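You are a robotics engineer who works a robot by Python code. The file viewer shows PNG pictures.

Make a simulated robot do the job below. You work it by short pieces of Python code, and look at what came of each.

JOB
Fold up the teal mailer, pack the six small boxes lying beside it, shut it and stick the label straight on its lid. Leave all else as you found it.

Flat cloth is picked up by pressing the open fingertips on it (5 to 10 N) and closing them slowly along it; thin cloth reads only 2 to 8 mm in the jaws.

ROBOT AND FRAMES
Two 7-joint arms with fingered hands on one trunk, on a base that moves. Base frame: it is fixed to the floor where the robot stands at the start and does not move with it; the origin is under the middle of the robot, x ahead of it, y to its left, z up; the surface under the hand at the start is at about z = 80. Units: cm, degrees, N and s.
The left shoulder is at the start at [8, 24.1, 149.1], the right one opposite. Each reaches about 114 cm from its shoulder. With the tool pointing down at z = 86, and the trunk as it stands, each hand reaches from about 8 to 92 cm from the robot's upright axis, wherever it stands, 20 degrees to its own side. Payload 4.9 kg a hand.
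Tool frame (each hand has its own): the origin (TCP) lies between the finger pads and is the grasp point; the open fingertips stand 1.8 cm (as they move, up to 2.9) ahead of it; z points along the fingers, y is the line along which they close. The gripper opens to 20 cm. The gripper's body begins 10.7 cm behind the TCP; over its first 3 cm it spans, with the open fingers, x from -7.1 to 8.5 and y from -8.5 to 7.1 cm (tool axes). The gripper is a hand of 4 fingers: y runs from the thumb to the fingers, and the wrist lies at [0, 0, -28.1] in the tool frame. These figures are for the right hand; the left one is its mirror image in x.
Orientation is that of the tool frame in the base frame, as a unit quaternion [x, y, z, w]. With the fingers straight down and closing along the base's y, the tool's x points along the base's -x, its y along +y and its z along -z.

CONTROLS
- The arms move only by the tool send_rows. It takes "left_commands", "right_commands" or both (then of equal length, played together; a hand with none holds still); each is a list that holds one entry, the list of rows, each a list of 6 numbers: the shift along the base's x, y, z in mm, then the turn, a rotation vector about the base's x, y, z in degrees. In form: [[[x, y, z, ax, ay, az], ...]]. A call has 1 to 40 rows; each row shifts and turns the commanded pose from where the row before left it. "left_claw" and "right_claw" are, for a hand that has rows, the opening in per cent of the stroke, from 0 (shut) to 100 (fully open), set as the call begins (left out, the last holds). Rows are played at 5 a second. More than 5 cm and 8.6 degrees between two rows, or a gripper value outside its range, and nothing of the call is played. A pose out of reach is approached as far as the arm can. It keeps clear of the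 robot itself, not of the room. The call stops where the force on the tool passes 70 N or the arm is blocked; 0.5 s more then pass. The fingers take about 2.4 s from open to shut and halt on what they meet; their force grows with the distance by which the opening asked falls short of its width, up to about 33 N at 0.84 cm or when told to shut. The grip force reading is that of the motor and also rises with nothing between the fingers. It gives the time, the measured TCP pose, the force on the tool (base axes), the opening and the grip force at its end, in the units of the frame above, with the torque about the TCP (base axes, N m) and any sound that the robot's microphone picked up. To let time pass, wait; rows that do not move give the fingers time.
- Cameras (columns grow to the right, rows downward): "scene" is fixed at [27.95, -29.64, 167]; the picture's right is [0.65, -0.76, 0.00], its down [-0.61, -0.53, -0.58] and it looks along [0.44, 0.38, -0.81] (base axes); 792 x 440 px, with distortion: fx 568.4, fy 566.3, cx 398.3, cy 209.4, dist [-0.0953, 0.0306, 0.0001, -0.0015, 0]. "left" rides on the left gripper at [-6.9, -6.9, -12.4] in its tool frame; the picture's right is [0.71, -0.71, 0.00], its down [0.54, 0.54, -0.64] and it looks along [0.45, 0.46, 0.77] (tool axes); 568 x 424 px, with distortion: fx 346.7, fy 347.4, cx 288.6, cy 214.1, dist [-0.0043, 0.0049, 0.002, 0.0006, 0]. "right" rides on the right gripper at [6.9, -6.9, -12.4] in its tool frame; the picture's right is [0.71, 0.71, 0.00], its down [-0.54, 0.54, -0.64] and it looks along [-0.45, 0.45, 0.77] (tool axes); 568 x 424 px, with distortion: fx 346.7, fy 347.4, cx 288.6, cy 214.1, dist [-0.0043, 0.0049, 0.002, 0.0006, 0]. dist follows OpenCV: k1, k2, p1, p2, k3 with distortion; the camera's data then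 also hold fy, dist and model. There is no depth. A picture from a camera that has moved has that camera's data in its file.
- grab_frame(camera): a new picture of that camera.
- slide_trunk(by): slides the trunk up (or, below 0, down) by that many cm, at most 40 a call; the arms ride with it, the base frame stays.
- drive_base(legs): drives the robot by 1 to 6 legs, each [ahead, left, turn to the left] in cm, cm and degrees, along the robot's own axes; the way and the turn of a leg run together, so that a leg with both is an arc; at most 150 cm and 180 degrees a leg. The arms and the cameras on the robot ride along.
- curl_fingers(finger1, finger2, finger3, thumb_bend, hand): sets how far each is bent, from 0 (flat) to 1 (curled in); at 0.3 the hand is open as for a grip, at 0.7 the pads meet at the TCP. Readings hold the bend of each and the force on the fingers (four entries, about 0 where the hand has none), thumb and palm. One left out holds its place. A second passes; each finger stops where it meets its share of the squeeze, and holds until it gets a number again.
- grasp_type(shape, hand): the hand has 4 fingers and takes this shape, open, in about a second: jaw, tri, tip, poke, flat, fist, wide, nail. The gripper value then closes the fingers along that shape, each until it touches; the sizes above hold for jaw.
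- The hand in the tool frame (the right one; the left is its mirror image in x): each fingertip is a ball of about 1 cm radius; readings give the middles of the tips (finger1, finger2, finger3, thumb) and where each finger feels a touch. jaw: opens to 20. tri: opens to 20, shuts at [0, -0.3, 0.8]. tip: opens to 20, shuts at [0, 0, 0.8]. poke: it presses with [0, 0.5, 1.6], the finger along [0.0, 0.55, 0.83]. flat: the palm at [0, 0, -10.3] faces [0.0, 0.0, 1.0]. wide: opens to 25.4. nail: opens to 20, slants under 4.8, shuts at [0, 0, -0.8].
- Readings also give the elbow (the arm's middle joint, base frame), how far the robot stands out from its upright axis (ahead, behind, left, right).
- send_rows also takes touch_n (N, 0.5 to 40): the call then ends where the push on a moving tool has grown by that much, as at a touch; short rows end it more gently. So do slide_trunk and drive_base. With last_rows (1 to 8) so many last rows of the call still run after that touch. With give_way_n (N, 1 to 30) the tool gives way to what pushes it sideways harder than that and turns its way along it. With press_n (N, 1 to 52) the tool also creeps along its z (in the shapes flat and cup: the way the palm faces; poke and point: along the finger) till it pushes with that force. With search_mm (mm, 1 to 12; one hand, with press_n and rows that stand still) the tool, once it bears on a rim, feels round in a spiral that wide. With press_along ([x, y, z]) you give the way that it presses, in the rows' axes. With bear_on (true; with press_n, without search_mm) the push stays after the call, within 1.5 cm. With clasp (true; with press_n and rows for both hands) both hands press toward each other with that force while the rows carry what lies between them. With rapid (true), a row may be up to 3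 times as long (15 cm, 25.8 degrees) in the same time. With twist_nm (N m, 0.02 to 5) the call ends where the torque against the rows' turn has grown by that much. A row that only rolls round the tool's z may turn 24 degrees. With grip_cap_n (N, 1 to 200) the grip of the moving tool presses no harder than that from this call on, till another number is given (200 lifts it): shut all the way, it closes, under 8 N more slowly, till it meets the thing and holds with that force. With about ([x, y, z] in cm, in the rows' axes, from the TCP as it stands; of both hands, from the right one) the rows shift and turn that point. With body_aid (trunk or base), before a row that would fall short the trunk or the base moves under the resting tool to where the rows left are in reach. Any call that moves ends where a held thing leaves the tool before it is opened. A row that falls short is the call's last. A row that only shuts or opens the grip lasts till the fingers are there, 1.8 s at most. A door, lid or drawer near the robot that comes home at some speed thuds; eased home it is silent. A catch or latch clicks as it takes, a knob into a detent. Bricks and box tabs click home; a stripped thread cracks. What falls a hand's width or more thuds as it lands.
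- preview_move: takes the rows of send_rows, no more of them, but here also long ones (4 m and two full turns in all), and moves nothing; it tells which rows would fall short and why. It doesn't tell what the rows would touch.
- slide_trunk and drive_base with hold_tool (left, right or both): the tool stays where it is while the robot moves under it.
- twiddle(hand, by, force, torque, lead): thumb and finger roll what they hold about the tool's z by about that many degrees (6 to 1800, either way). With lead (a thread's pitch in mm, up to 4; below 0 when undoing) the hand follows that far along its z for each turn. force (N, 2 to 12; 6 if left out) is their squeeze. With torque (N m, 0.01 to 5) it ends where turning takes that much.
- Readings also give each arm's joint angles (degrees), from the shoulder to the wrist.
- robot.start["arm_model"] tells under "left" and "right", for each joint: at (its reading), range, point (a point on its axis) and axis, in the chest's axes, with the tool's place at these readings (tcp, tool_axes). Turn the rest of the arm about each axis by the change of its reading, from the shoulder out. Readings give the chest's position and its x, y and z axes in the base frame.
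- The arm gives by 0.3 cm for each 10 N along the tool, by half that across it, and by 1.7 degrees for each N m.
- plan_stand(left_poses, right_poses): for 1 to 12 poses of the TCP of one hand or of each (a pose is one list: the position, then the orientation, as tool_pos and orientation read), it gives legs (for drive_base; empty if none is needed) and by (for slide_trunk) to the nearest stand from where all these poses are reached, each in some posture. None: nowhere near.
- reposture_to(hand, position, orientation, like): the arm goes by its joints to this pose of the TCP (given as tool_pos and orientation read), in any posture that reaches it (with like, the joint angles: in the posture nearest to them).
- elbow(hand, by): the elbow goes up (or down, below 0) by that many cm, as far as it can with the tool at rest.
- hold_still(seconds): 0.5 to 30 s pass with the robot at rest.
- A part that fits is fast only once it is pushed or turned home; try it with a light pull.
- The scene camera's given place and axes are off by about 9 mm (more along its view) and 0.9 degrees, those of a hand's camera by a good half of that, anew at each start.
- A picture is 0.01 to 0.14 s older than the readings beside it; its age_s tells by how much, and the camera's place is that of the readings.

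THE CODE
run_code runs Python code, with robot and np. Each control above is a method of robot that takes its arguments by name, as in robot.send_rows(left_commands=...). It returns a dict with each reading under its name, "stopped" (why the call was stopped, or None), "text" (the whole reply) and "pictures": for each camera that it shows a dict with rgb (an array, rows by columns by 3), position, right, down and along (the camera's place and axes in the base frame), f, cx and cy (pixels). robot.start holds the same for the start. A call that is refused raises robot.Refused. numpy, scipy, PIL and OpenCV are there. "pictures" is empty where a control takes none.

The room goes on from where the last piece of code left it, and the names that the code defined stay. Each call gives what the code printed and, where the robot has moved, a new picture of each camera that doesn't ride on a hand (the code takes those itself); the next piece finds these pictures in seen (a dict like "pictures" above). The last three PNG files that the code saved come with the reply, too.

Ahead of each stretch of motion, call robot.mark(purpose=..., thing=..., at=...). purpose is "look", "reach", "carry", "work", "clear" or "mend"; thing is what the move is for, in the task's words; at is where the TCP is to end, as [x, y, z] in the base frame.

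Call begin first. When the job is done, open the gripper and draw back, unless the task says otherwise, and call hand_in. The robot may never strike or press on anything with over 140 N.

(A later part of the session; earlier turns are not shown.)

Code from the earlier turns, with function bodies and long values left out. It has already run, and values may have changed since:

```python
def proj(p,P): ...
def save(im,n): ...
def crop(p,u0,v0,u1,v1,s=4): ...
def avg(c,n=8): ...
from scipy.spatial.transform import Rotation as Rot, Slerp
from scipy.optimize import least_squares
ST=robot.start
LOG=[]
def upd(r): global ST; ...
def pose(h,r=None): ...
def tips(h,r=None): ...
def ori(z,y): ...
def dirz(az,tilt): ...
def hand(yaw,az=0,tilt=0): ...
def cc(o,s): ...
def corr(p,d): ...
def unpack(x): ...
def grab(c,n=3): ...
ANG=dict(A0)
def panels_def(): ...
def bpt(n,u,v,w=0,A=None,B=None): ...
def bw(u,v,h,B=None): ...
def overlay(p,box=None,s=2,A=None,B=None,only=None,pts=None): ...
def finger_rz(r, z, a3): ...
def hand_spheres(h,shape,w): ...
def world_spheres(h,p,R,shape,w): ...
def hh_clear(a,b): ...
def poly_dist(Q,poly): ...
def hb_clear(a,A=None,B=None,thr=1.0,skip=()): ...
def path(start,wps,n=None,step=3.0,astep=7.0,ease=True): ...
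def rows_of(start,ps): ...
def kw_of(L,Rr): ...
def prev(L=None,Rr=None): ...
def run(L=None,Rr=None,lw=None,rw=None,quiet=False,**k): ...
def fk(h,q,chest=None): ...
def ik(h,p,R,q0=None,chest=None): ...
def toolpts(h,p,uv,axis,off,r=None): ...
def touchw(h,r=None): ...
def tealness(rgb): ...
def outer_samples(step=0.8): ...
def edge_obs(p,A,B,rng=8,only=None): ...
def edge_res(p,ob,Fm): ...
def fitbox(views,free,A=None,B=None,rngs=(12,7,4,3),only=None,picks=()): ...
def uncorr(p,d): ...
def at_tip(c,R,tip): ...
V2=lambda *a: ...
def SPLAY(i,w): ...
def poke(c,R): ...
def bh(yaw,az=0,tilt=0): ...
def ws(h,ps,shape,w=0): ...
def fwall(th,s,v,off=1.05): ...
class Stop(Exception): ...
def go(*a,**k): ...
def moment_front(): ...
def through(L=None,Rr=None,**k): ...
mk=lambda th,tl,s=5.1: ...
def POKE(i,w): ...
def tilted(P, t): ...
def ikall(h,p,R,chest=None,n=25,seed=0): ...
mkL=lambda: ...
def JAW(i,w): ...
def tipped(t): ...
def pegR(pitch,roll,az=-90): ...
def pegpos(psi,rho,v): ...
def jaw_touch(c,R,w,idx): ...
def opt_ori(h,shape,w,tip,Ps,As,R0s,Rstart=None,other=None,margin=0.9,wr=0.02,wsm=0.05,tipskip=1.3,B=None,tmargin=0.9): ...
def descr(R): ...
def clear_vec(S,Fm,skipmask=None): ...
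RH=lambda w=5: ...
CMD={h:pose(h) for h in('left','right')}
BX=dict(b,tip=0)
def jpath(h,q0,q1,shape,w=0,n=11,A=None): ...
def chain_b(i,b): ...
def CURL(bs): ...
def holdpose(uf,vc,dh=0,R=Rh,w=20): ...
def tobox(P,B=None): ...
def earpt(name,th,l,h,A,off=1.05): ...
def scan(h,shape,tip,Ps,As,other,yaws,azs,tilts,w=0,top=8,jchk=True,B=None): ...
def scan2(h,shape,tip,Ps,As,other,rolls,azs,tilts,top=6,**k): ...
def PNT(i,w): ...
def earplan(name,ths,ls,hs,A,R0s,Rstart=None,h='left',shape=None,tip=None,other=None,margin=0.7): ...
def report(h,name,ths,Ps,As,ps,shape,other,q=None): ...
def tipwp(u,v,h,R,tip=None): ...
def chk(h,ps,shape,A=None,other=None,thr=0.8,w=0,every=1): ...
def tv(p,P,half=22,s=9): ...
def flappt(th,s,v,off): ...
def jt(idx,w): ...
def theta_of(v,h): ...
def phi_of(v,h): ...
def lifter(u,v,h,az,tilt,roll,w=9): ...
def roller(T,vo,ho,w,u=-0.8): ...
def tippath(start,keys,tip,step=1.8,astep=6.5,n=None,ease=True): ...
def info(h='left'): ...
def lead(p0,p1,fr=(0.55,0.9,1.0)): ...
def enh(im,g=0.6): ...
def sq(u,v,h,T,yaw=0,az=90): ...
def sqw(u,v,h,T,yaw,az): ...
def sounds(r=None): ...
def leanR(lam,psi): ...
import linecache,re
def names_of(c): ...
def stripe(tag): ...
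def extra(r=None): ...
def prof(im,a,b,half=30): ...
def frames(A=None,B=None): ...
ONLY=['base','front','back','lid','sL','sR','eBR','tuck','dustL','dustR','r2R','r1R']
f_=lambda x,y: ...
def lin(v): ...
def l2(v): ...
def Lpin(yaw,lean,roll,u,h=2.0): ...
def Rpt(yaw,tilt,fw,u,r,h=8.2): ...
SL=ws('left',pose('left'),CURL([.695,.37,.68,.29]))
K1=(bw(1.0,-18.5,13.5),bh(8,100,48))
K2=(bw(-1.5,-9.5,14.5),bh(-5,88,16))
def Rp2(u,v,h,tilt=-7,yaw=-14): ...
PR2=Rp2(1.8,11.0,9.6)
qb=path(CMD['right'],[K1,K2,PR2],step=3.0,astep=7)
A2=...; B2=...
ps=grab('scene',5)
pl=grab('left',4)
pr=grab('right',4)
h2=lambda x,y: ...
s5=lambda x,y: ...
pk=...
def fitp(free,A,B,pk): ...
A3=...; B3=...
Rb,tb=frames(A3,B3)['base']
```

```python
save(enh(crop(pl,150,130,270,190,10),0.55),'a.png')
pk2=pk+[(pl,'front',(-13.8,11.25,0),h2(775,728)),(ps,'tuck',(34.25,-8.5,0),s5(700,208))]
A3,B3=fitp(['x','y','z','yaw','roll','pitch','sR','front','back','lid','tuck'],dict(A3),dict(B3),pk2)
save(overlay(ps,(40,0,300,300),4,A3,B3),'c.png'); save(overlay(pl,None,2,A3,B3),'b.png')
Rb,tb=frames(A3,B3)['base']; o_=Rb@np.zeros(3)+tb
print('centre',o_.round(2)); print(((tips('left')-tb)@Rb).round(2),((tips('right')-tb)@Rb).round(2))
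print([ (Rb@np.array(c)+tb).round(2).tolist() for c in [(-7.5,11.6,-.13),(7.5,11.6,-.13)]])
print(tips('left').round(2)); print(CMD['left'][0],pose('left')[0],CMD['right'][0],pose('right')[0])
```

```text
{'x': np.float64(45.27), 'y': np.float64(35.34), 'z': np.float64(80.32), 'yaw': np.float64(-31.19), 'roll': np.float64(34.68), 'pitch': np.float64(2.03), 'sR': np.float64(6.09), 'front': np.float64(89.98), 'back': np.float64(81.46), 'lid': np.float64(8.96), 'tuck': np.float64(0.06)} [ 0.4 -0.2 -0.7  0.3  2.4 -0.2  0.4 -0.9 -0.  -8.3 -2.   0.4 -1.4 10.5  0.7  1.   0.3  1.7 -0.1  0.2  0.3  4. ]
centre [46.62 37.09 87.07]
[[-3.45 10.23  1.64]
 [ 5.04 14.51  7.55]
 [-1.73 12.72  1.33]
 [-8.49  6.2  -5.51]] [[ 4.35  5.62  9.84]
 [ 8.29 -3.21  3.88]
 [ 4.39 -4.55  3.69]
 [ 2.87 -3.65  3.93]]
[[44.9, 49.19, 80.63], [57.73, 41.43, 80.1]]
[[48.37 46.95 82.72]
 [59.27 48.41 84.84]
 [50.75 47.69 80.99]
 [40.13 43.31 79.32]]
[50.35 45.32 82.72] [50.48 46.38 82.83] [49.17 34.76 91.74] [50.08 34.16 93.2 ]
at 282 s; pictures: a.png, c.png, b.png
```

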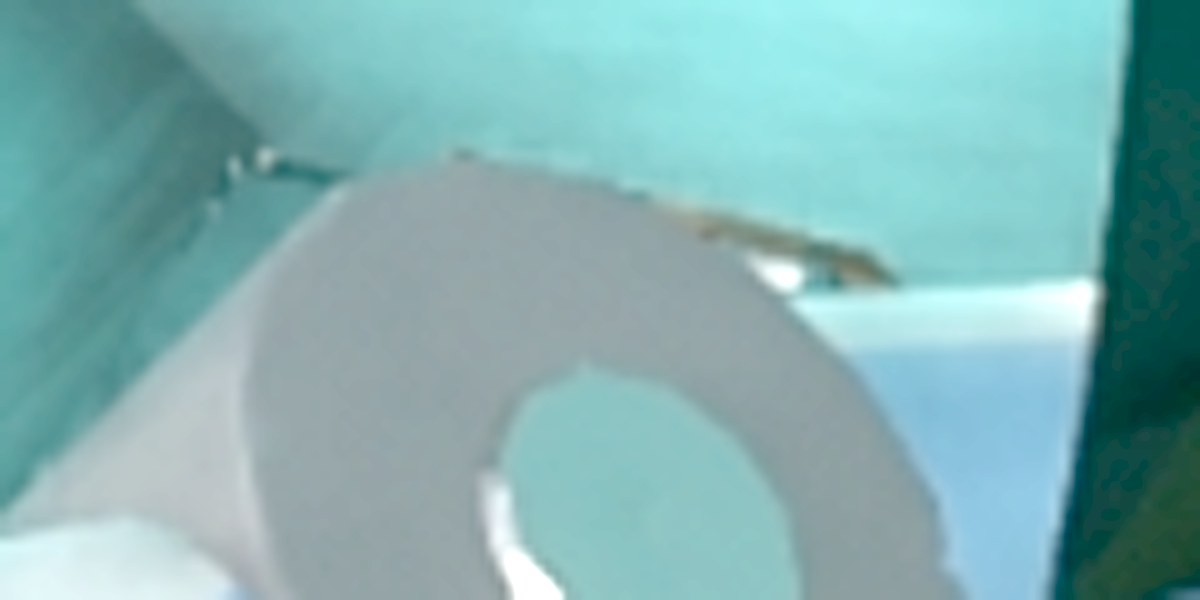

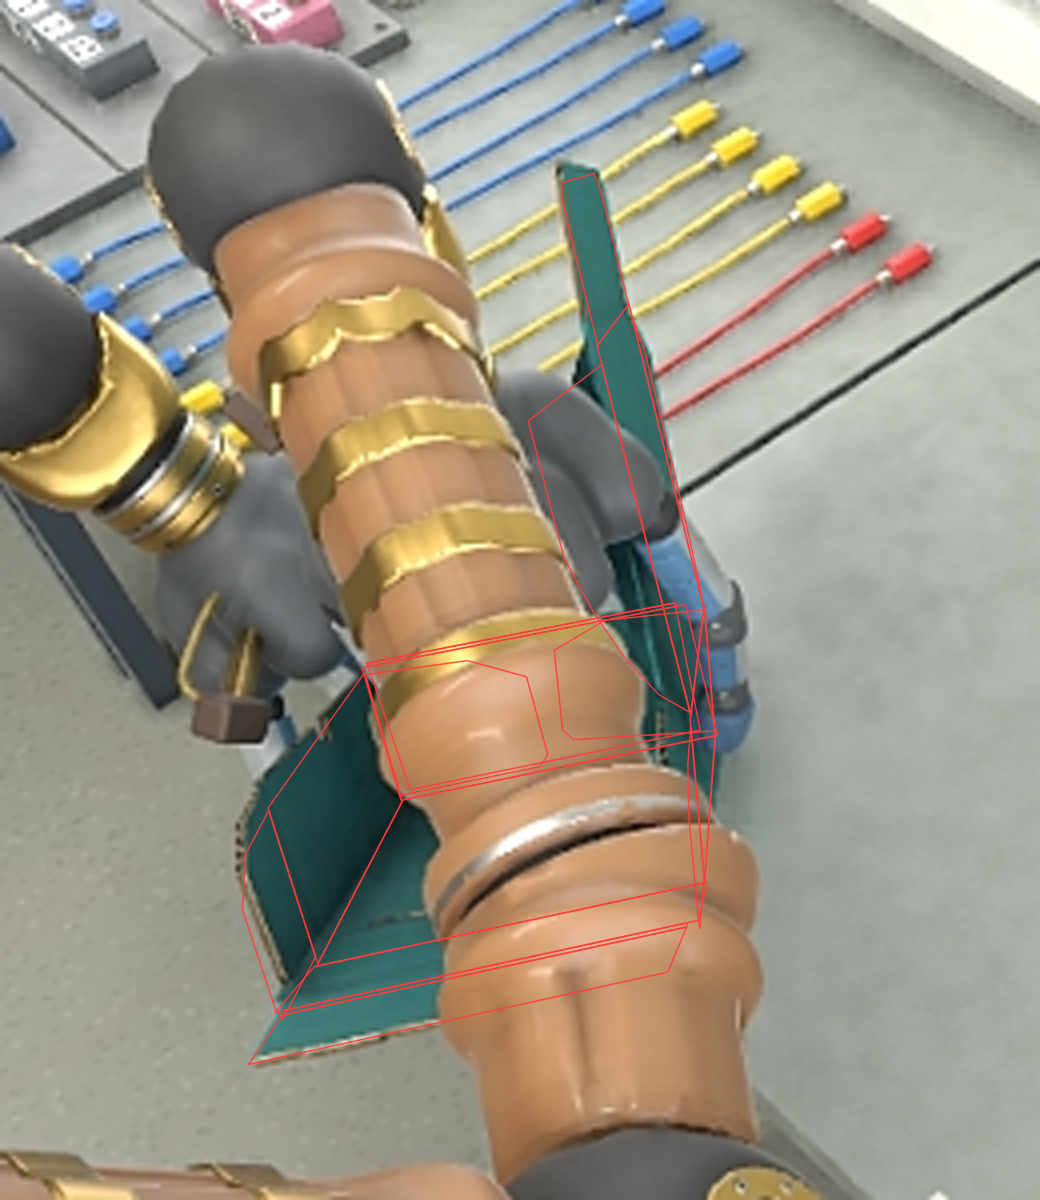

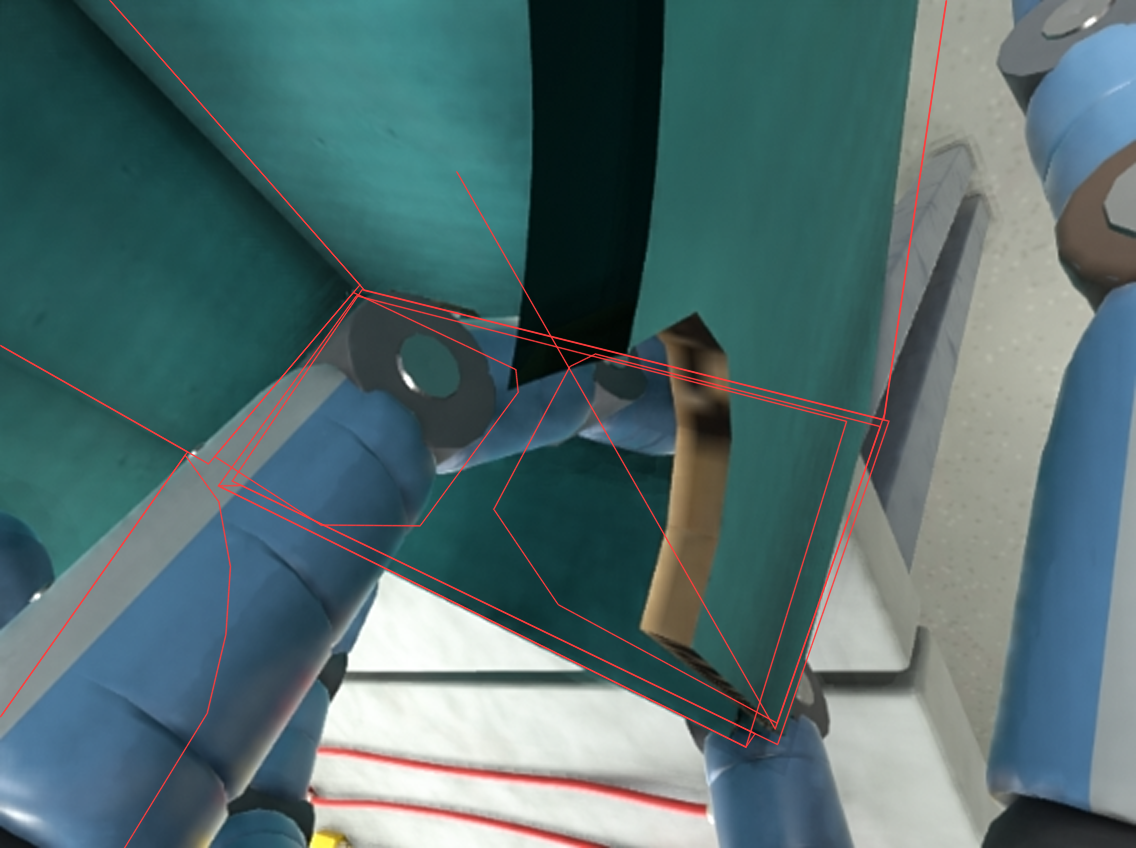

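```python
Rb,tb=frames(A3,B3)['base']; Rb=Rot.from_matrix(Rb)
pm,Rm=pose('right')
rel_p=Rb.inv().apply(pm-tb); rel_R=Rb.inv()*Rm
print(rel_p.round(2),rel_R.apply([0,0,1]).round(2),rel_R.apply([0,1,0]).round(2))
piv=np.array([-2.6,11.5,0.0]); pw0=Rb.apply(piv)+tb; print(pw0)
def boxpose(yaw,roll,pw):
    R=Rot.from_euler('z',yaw,degrees=True)*Rot.from_euler('x',-roll,degrees=True); return pw-R.apply(piv),R
def handon(yaw,roll,pw,d):
    t,R=boxpose(yaw,roll,pw); return (t+R.apply(rel_p+np.array(d)),R*rel_R)
pw1=np.array([50.0,45.9,80.15])
Q1=handon(-30,31,pw0*.5+pw1*.5,[0.2,-.2,.2]); Q2=handon(-16,18,pw1,[1.3,-.5,.3]); Q3=handon(-4,0,pw1,[1.7,-1.0,.4])
qm=path(CMD['right'],[Q1,Q2,Q3],step=2.0,astep=5)
for s in qm: print(s[0].round(1),s[1].apply([0,0,1]).round(2),hh_clear(ws('right',s,CURL([.3,.55,.7,.68])),SL)[0])
prev(Rr=qm); print(boxpose(-4,0,pw1)[0])
```

```text
[ 4.26 -4.16  4.76] [ 0.12  0.52 -0.85] [ 0.99 -0.07  0.1 ]
[49.09 46.64 80.62]
[49.4 34.3 92.2] [ 0.   -0.1  -0.99] 3.23
[49.8 33.6 92.7] [ 0.07 -0.07 -0.99] 4.36
[50.4 32.9 92.8] [ 0.12 -0.03 -0.99] 5.07
[51.2 32.2 92.4] [ 0.14  0.02 -0.99] 5.46
[52.1 31.6 91.7] [ 0.16  0.07 -0.98] 5.86
[53.1 30.9 90.9] [ 0.17  0.13 -0.98] 6.18
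[54.  30.4 90. ] [ 0.18  0.18 -0.97] 6.41
[54.7 30.  89.3] [ 0.18  0.25 -0.95] 6.73
[55.4 29.6 88.4] [ 0.18  0.31 -0.93] 7.05
[56.1 29.3 87.5] [ 0.18  0.38 -0.91] 7.33
[56.7 29.  86.5] [ 0.17  0.44 -0.88] 7.59
[57.2 28.8 85.7] [ 0.16  0.49 -0.86] 7.77
[57.4 28.7 85.3] [ 0.16  0.51 -0.85] 7.86
every row is in reach
right fingertips at the last pose, as now bent (base frame): [[58.2, 38.3, 90.5], [61.5, 29.3, 84.6], [57.5, 28.2, 84.3], [56.0, 29.2, 84.6]]
[51.79 34.25 80.15]
at 282 s; pictures: scene
```

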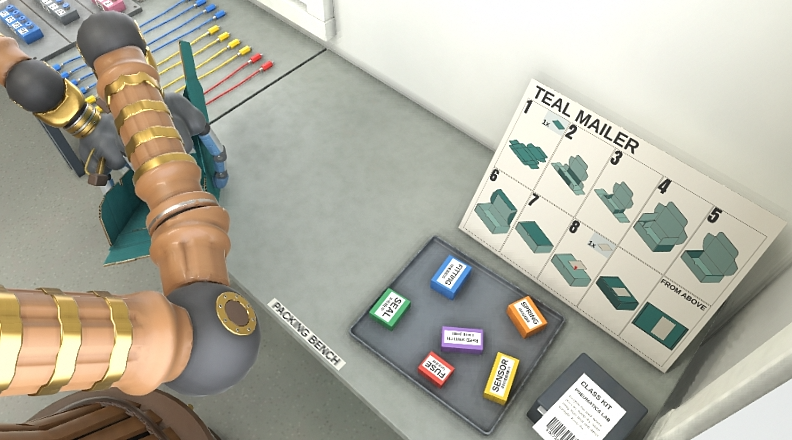

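```python
robot.mark(purpose='mend',thing='teal mailer (lay it flat again)',at=[float(x) for x in Q3[0]])
upd(robot.curl_fingers(finger2=0.56,hand='right')); info(); print(ST['right_bend'])
run(Rr=qm[:7],quiet=True); info(); print(ST['right_bend'],ST['left_bend'],ST['left_fingertips'])
ps=grab('scene',3); pl=grab('left',3); pr=grab('right',3)
save(enh(crop(ps,40,0,360,340,4),0.8),'a.png'); save(enh(crop(pl,0,0,568,424,2),0.7),'b.png'); save(enh(crop(pr,0,0,568,424,2),0.7),'c.png')
```

```text
283.1 stop None w 8.09 F [0.5, 13.9, 9.5] ff [3.1, 0.0, 30.3, 0.0, 0.0, 0.0] tips [[-4.96, 11.99, 2.83], [5.21, 16.17, 4.98], [-2.85, 13.43, 0.98], [-11.98, 6.38, -0.6]] | other [-4.3, -12.1, 34.3] [0.0, 14.1, 0.0, 0.0, 0.0, 25.7]
[0.3, 0.51, 0.7, 0.68]
284.1 stop stopped in row 3 (left hand): the held thing left the tool; the commanded pose is now the measured one w 7.84 F [0.6, 2.5, 0.9] ff [5.4, 0.1, 14.2, 0.1, 0.0, 0.0] tips [[-5.1, 12.01, 2.86], [5.22, 16.4, 5.04], [-3.11, 13.28, 1.12], [-11.95, 6.53, -0.46]] | other [1.0, -3.4, 3.6] [0.1, 4.5, 0.0, 0.0, 0.1, 4.4]
[0.3, 0.58, 0.7, 0.68] [0.78, 0.37, 0.64, 0.31] [[0.75, -2.11, -0.78], [-0.09, 9.23, 0.37], [1.9, -0.25, 1.17], [0.01, -11.32, 0.81]]
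Traceback (most recent call last):
  File "code150", line 4, in <module>
    ps=grab('scene',3); pl=grab('left',3); pr=grab('right',3)
  File "code9", line 3, in grab
    def grab(c,n=3): return corr(avg(c,n),CAM[c])
                            ~~~~^^^^^^^^^^^^^^^^^
  File "code8", line 27, in corr
    q=dict(p); R=Rm(p); q['position']=np.array(p['position'])+R.T@d[:3]
                 ~~^^^
TypeError: 'scipy.spatial.transform._rotation.Rotation' object is not callable
at 284 s; pictures: scene
```

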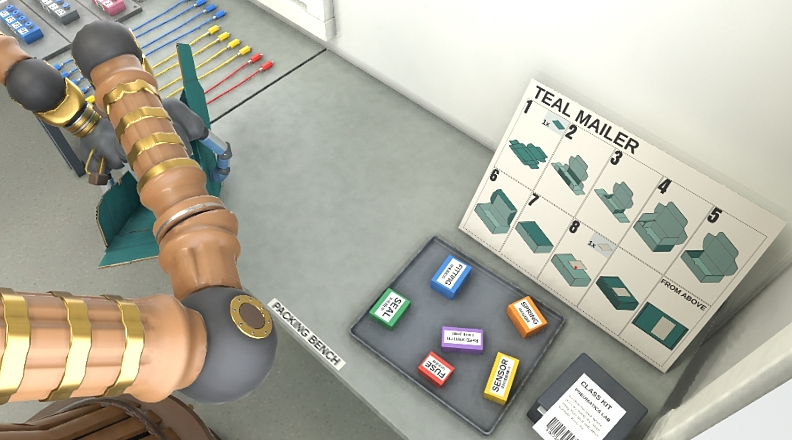

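```python
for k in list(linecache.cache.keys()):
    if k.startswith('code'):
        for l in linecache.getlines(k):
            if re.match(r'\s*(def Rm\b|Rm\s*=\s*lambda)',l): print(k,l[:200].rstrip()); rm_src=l
exec(rm_src.strip())
defs=set()
for k in list(linecache.cache.keys()):
    if k.startswith('code'):
        for l in linecache.getlines(k):
            m_=re.match(r'def (\w+)\(',l)
            if m_: defs.add(m_.group(1))
print('clobbered:',[n for n in defs if not callable(globals().get(n))])
ps=grab('scene',3); pl=grab('left',3); pr=grab('right',3)
save(enh(crop(ps,40,0,360,340,4),0.8),'a.png'); save(enh(crop(pl,0,0,568,424,2),0.7),'b.png'); save(enh(crop(pr,0,0,568,424,2),0.7),'c.png')
print(pose('left')[0],pose('right')[0],CMD['left'][0],CMD['right'][0])
```

```text
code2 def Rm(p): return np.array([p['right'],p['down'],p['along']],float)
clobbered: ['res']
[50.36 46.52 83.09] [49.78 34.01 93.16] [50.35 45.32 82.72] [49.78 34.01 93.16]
at 284 s; pictures: a.png, b.png, c.png
```

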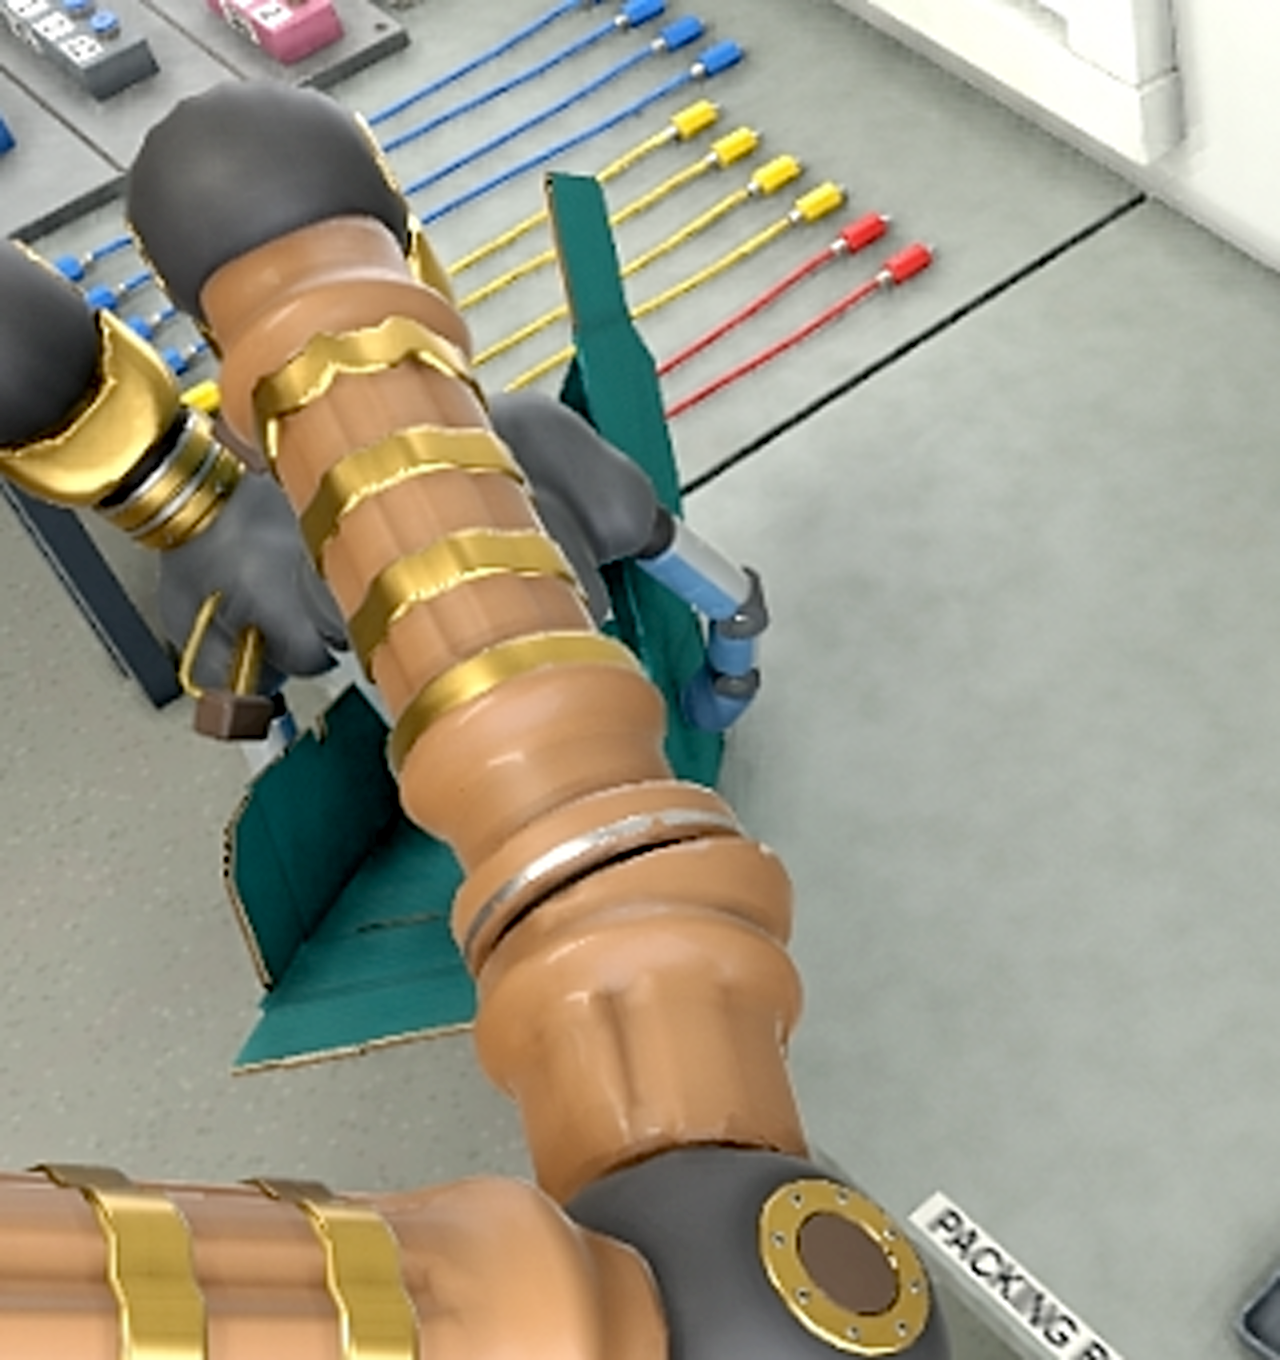

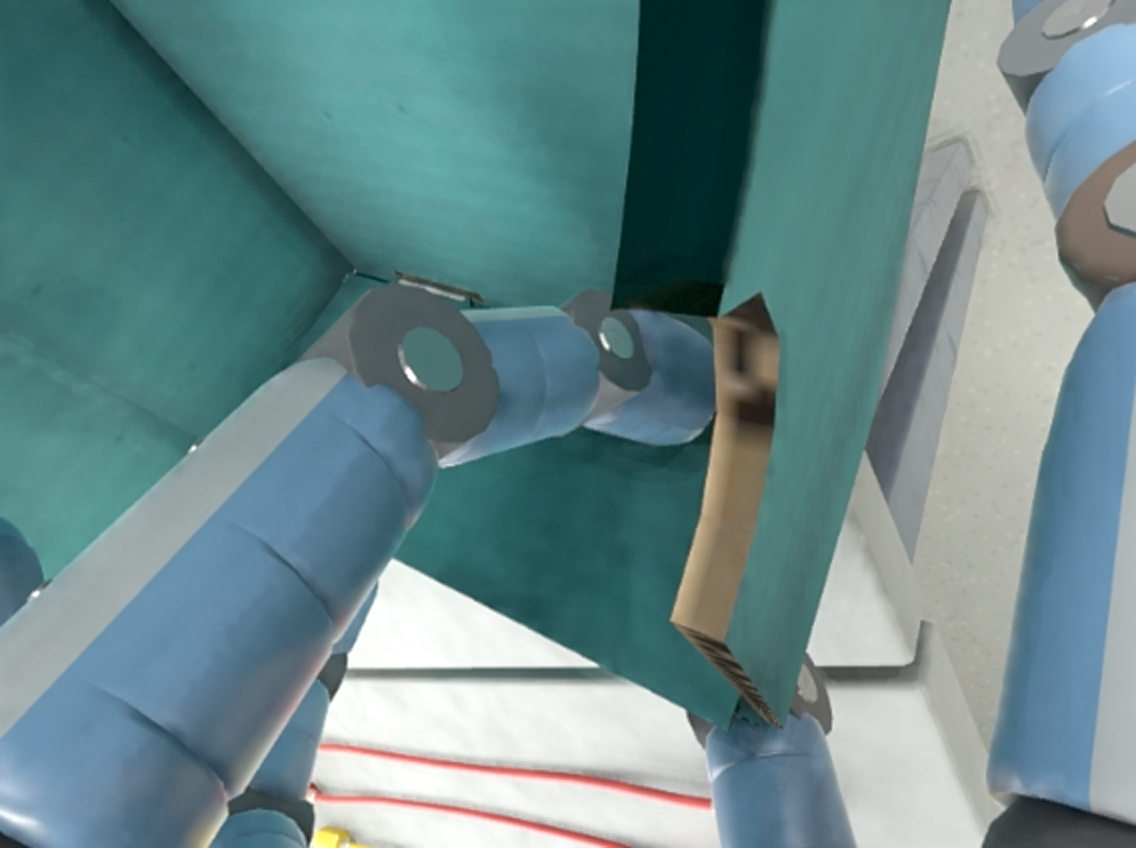

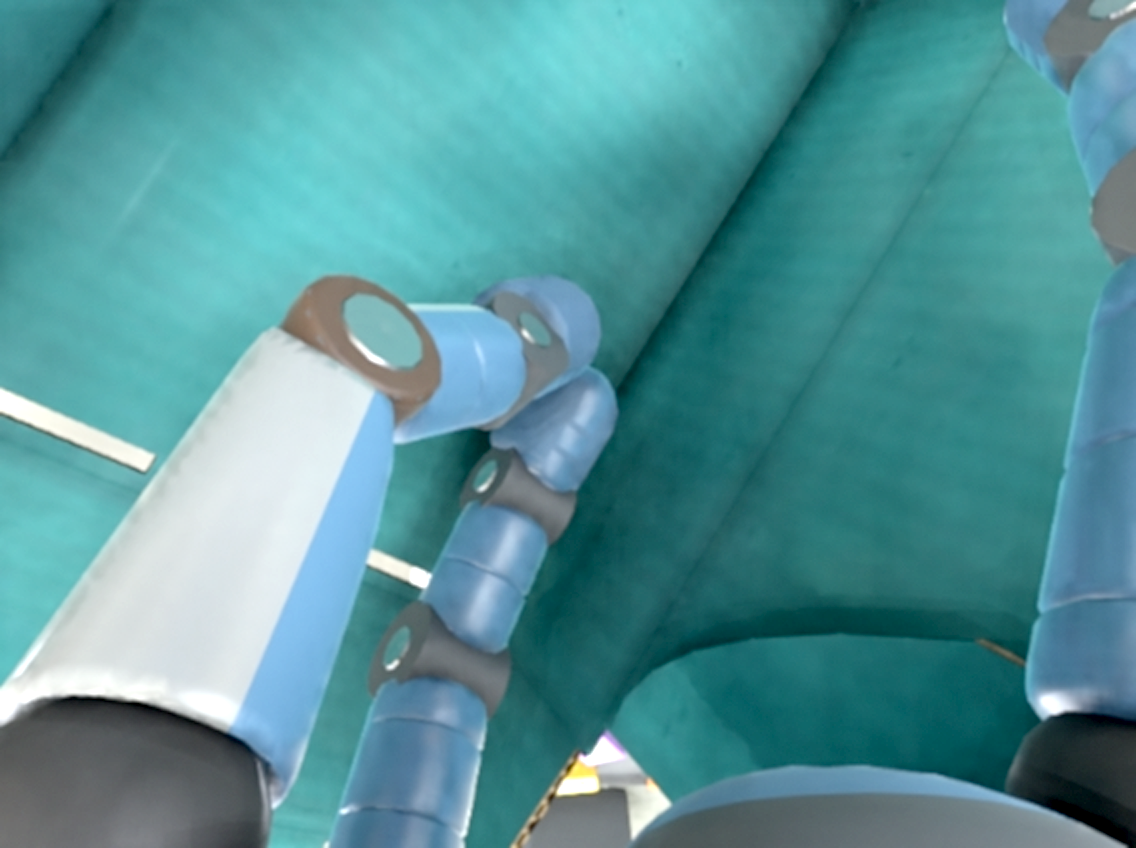

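```python
CMD['left']=pose('left')
pw1=np.array([49.7,46.6,80.15])
Q2=handon(-17,19,pw1,[1.2,-.4,.3]); Q3=handon(-4,0,pw1,[1.6,-1.0,.4])
qm=path(CMD['right'],[Q2],step=2.0,astep=5)
through(Rr=qm); info(); print(ST['right_bend'],ST['left_bend'],ST['left_fingertips'])
ps=grab('scene',3); pl=grab('left',3); pr=grab('right',3)
save(enh(crop(ps,40,0,360,340,4),0.8),'a.png'); save(enh(crop(pl,0,0,568,424,2),0.7),'b.png'); save(enh(crop(pr,0,0,568,424,2),0.7),'c.png')
```

```text
t 287.6 stopped: None
right pos [53.45 31.15 90.23] z [ 0.19  0.18 -0.97] y [ 0.94 -0.32  0.12] F [-0.1, -2.6, 3.7] w 9.54 fingers ff [0.1, 0.7, 0.1, 0.1, 0.0, 3.5]
   q [46.1, 41.6, -101.4, 110.0, 35.3, -83.8, 83.4] elb [28.25, -10.03, 115.3] tips [[56.7, 41.54, 91.92], [57.38, 31.48, 90.44], [53.38, 30.3, 89.22], [52.19, 31.76, 89.27]]
  + left_touch [[1.12, -1.87, -0.45], None, [1.38, -0.62, 1.21], None]
  + right_touch [None, [0.56, 4.82, -10.73], None, None]
  + right joints allow a turn about the tool's z of [120.0, -310.0]
287.6 stop None w 7.71 F [0.3, 0.7, 1.9] ff [6.1, 0.0, 6.4, 0.0, 0.0, 0.0] tips [[-5.03, 11.58, 3.03], [5.16, 16.41, 5.23], [-3.12, 13.2, 1.16], [-11.91, 6.4, -0.33]] | other [-0.1, -2.6, 3.7] [0.1, 0.7, 0.1, 0.1, 0.0, 3.5]
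[0.3, 0.6, 0.7, 0.68] [0.77, 0.37, 0.64, 0.31] [[0.42, -2.2, -0.66], [-0.09, 9.23, 0.37], [1.92, -0.28, 1.3], [0.01, -11.32, 0.81]]
at 288 s; pictures: scene, a.png, b.png, c.png
```

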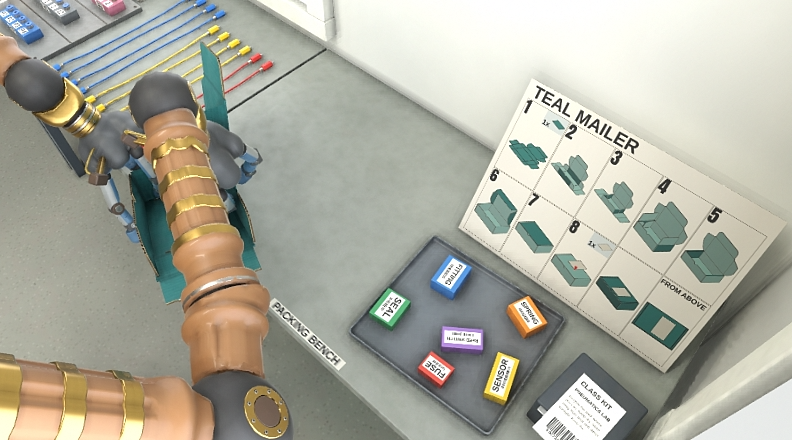

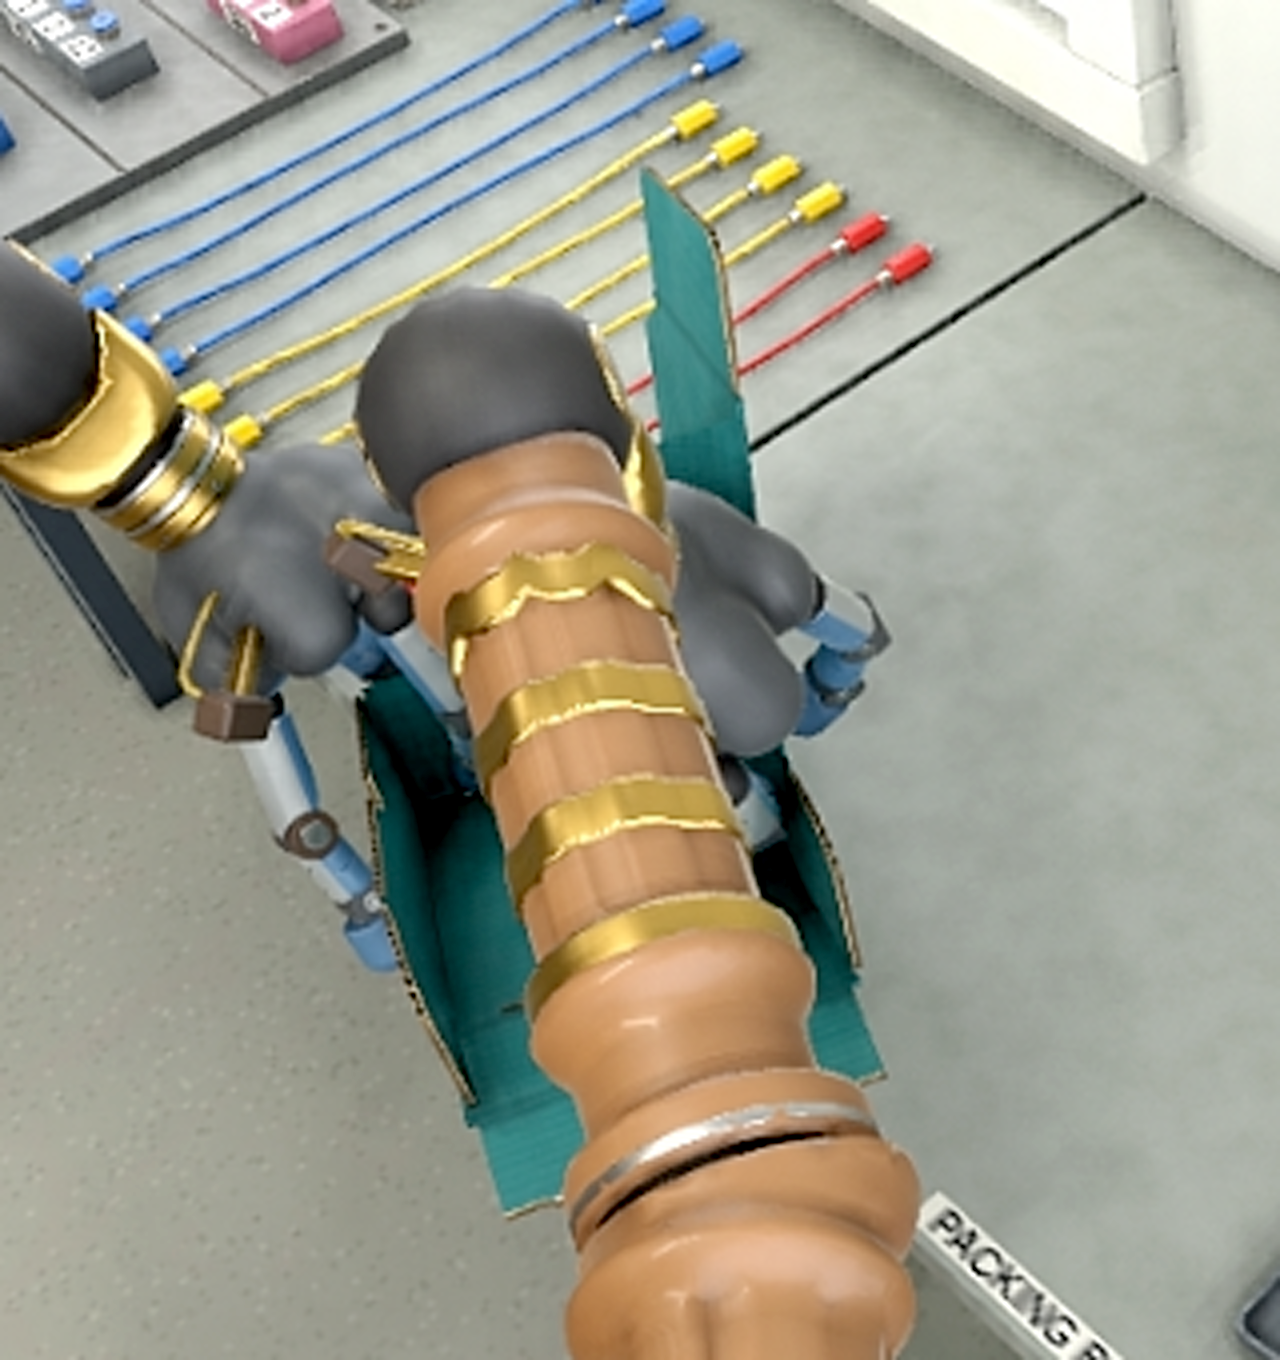

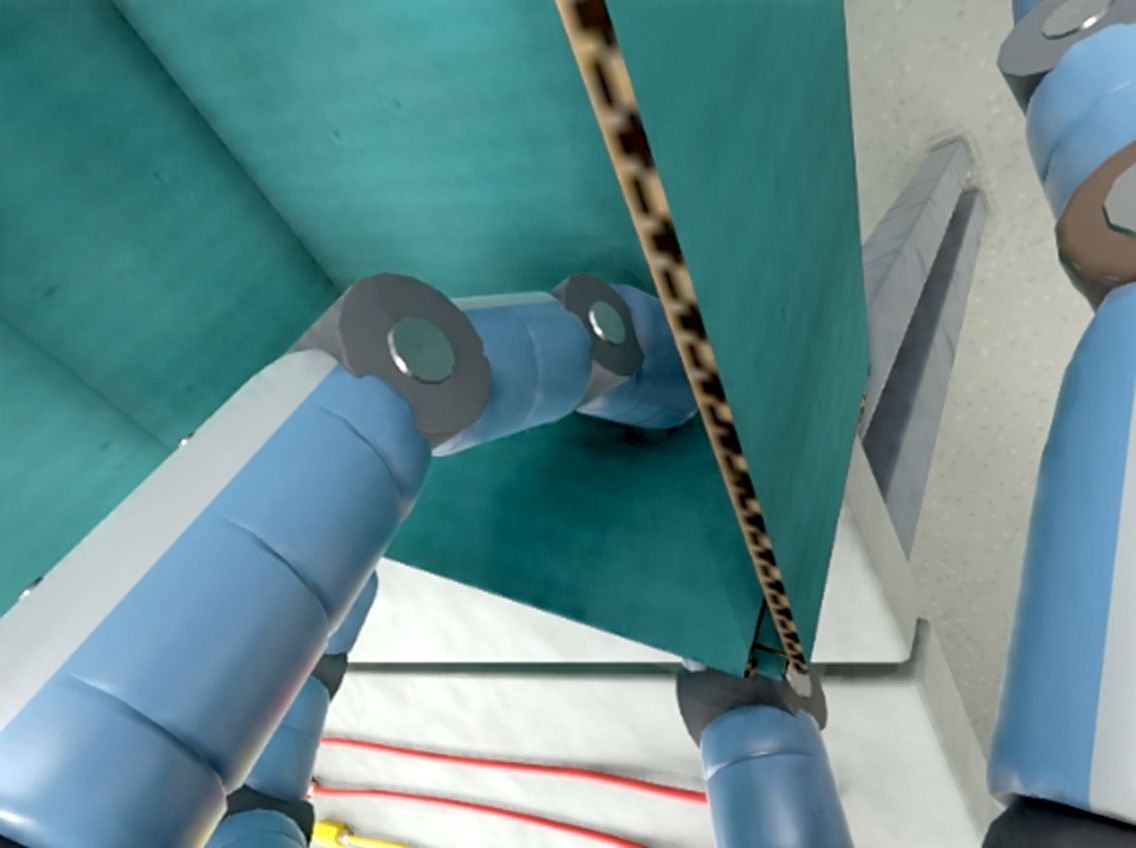

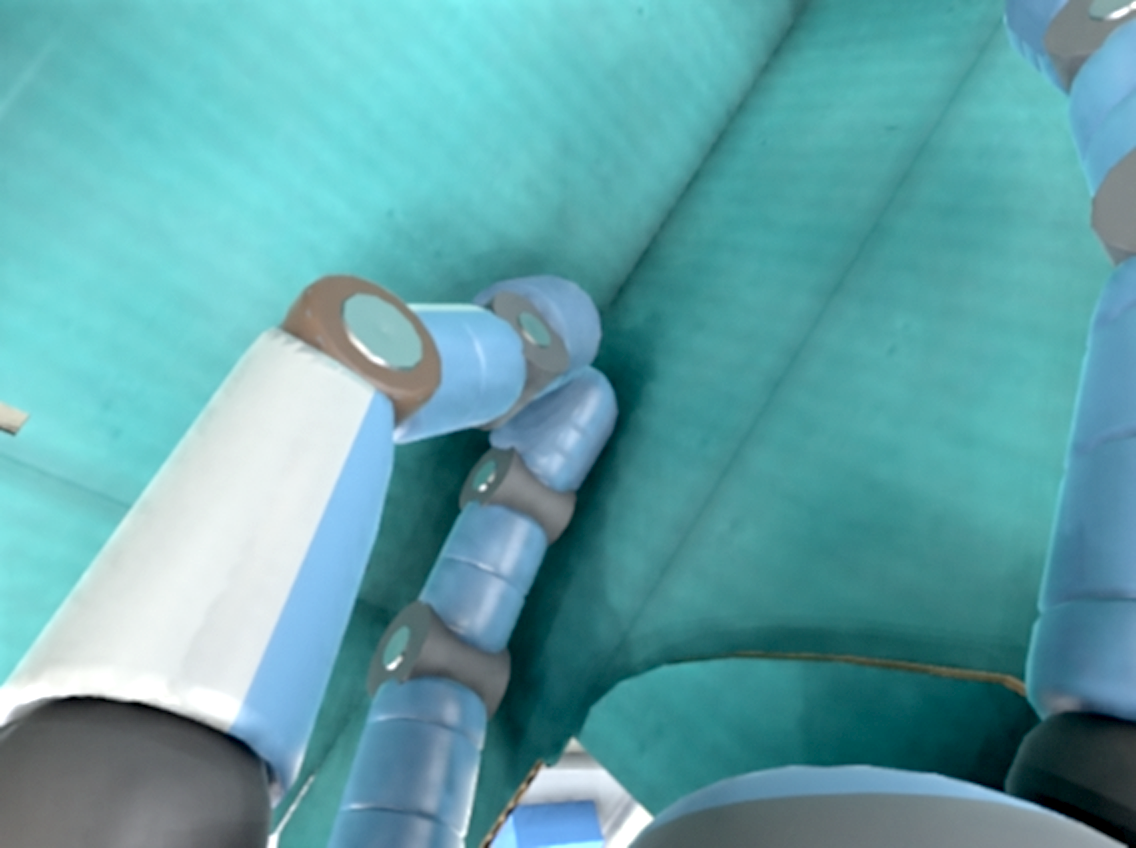

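```python
qm=path(CMD['right'],[Q3],step=2.0,astep=5)
through(Rr=qm); info(); print(ST['right_bend'],ST['left_bend'],ST['left_fingertips'])
ps=grab('scene',3); pl=grab('left',3); pr=grab('right',3)
save(enh(crop(ps,80,20,400,360,4),0.8),'a.png'); save(enh(crop(pl,0,0,568,424,2),0.7),'b.png'); save(enh(crop(pr,0,0,568,424,2),0.7),'c.png')
```

```text
t 290.3 stopped: None
right pos [57.03 29.31 85.38] z [ 0.16  0.51 -0.85] y [ 0.98 -0.14  0.11] F [-2.3, 0.7, 1.6] w 9.54 fingers ff [0.1, 0.1, 1.3, 0.0, 0.0, 1.2]
   q [58.2, 41.6, -106.3, 99.4, 53.3, -56.9, 51.9] elb [23.66, -14.45, 115.13] tips [[57.89, 39.04, 90.42], [60.77, 30.37, 86.04], [57.1, 28.91, 84.28], [55.68, 29.91, 84.53]]
  + left_touch [[0.39, -2.14, -0.33], None, [1.34, -0.47, 1.51], None]
  + right_touch [None, None, [-0.78, 0.15, 0.87], None]
  + right joints allow a turn about the tool's z of [150.0, -320.0]
290.3 stop None w 7.51 F [2.2, -2.0, 2.7] ff [10.8, 0.0, 9.0, 0.1, 0.1, 0.0] tips [[-4.38, 10.68, 3.04], [5.4, 16.24, 5.42], [-2.72, 13.08, 1.21], [-11.58, 6.12, -0.21]] | other [-2.3, 0.7, 1.6] [0.1, 0.1, 1.3, 0.0, 0.0, 1.2]
[0.3, 0.6, 0.7, 0.68] [0.74, 0.37, 0.64, 0.31] [[-0.19, -2.26, -0.2], [-0.09, 9.23, 0.37], [2.01, -0.16, 1.43], [0.01, -11.32, 0.81]]
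at 290 s; pictures: scene, a.png, b.png, c.png
```

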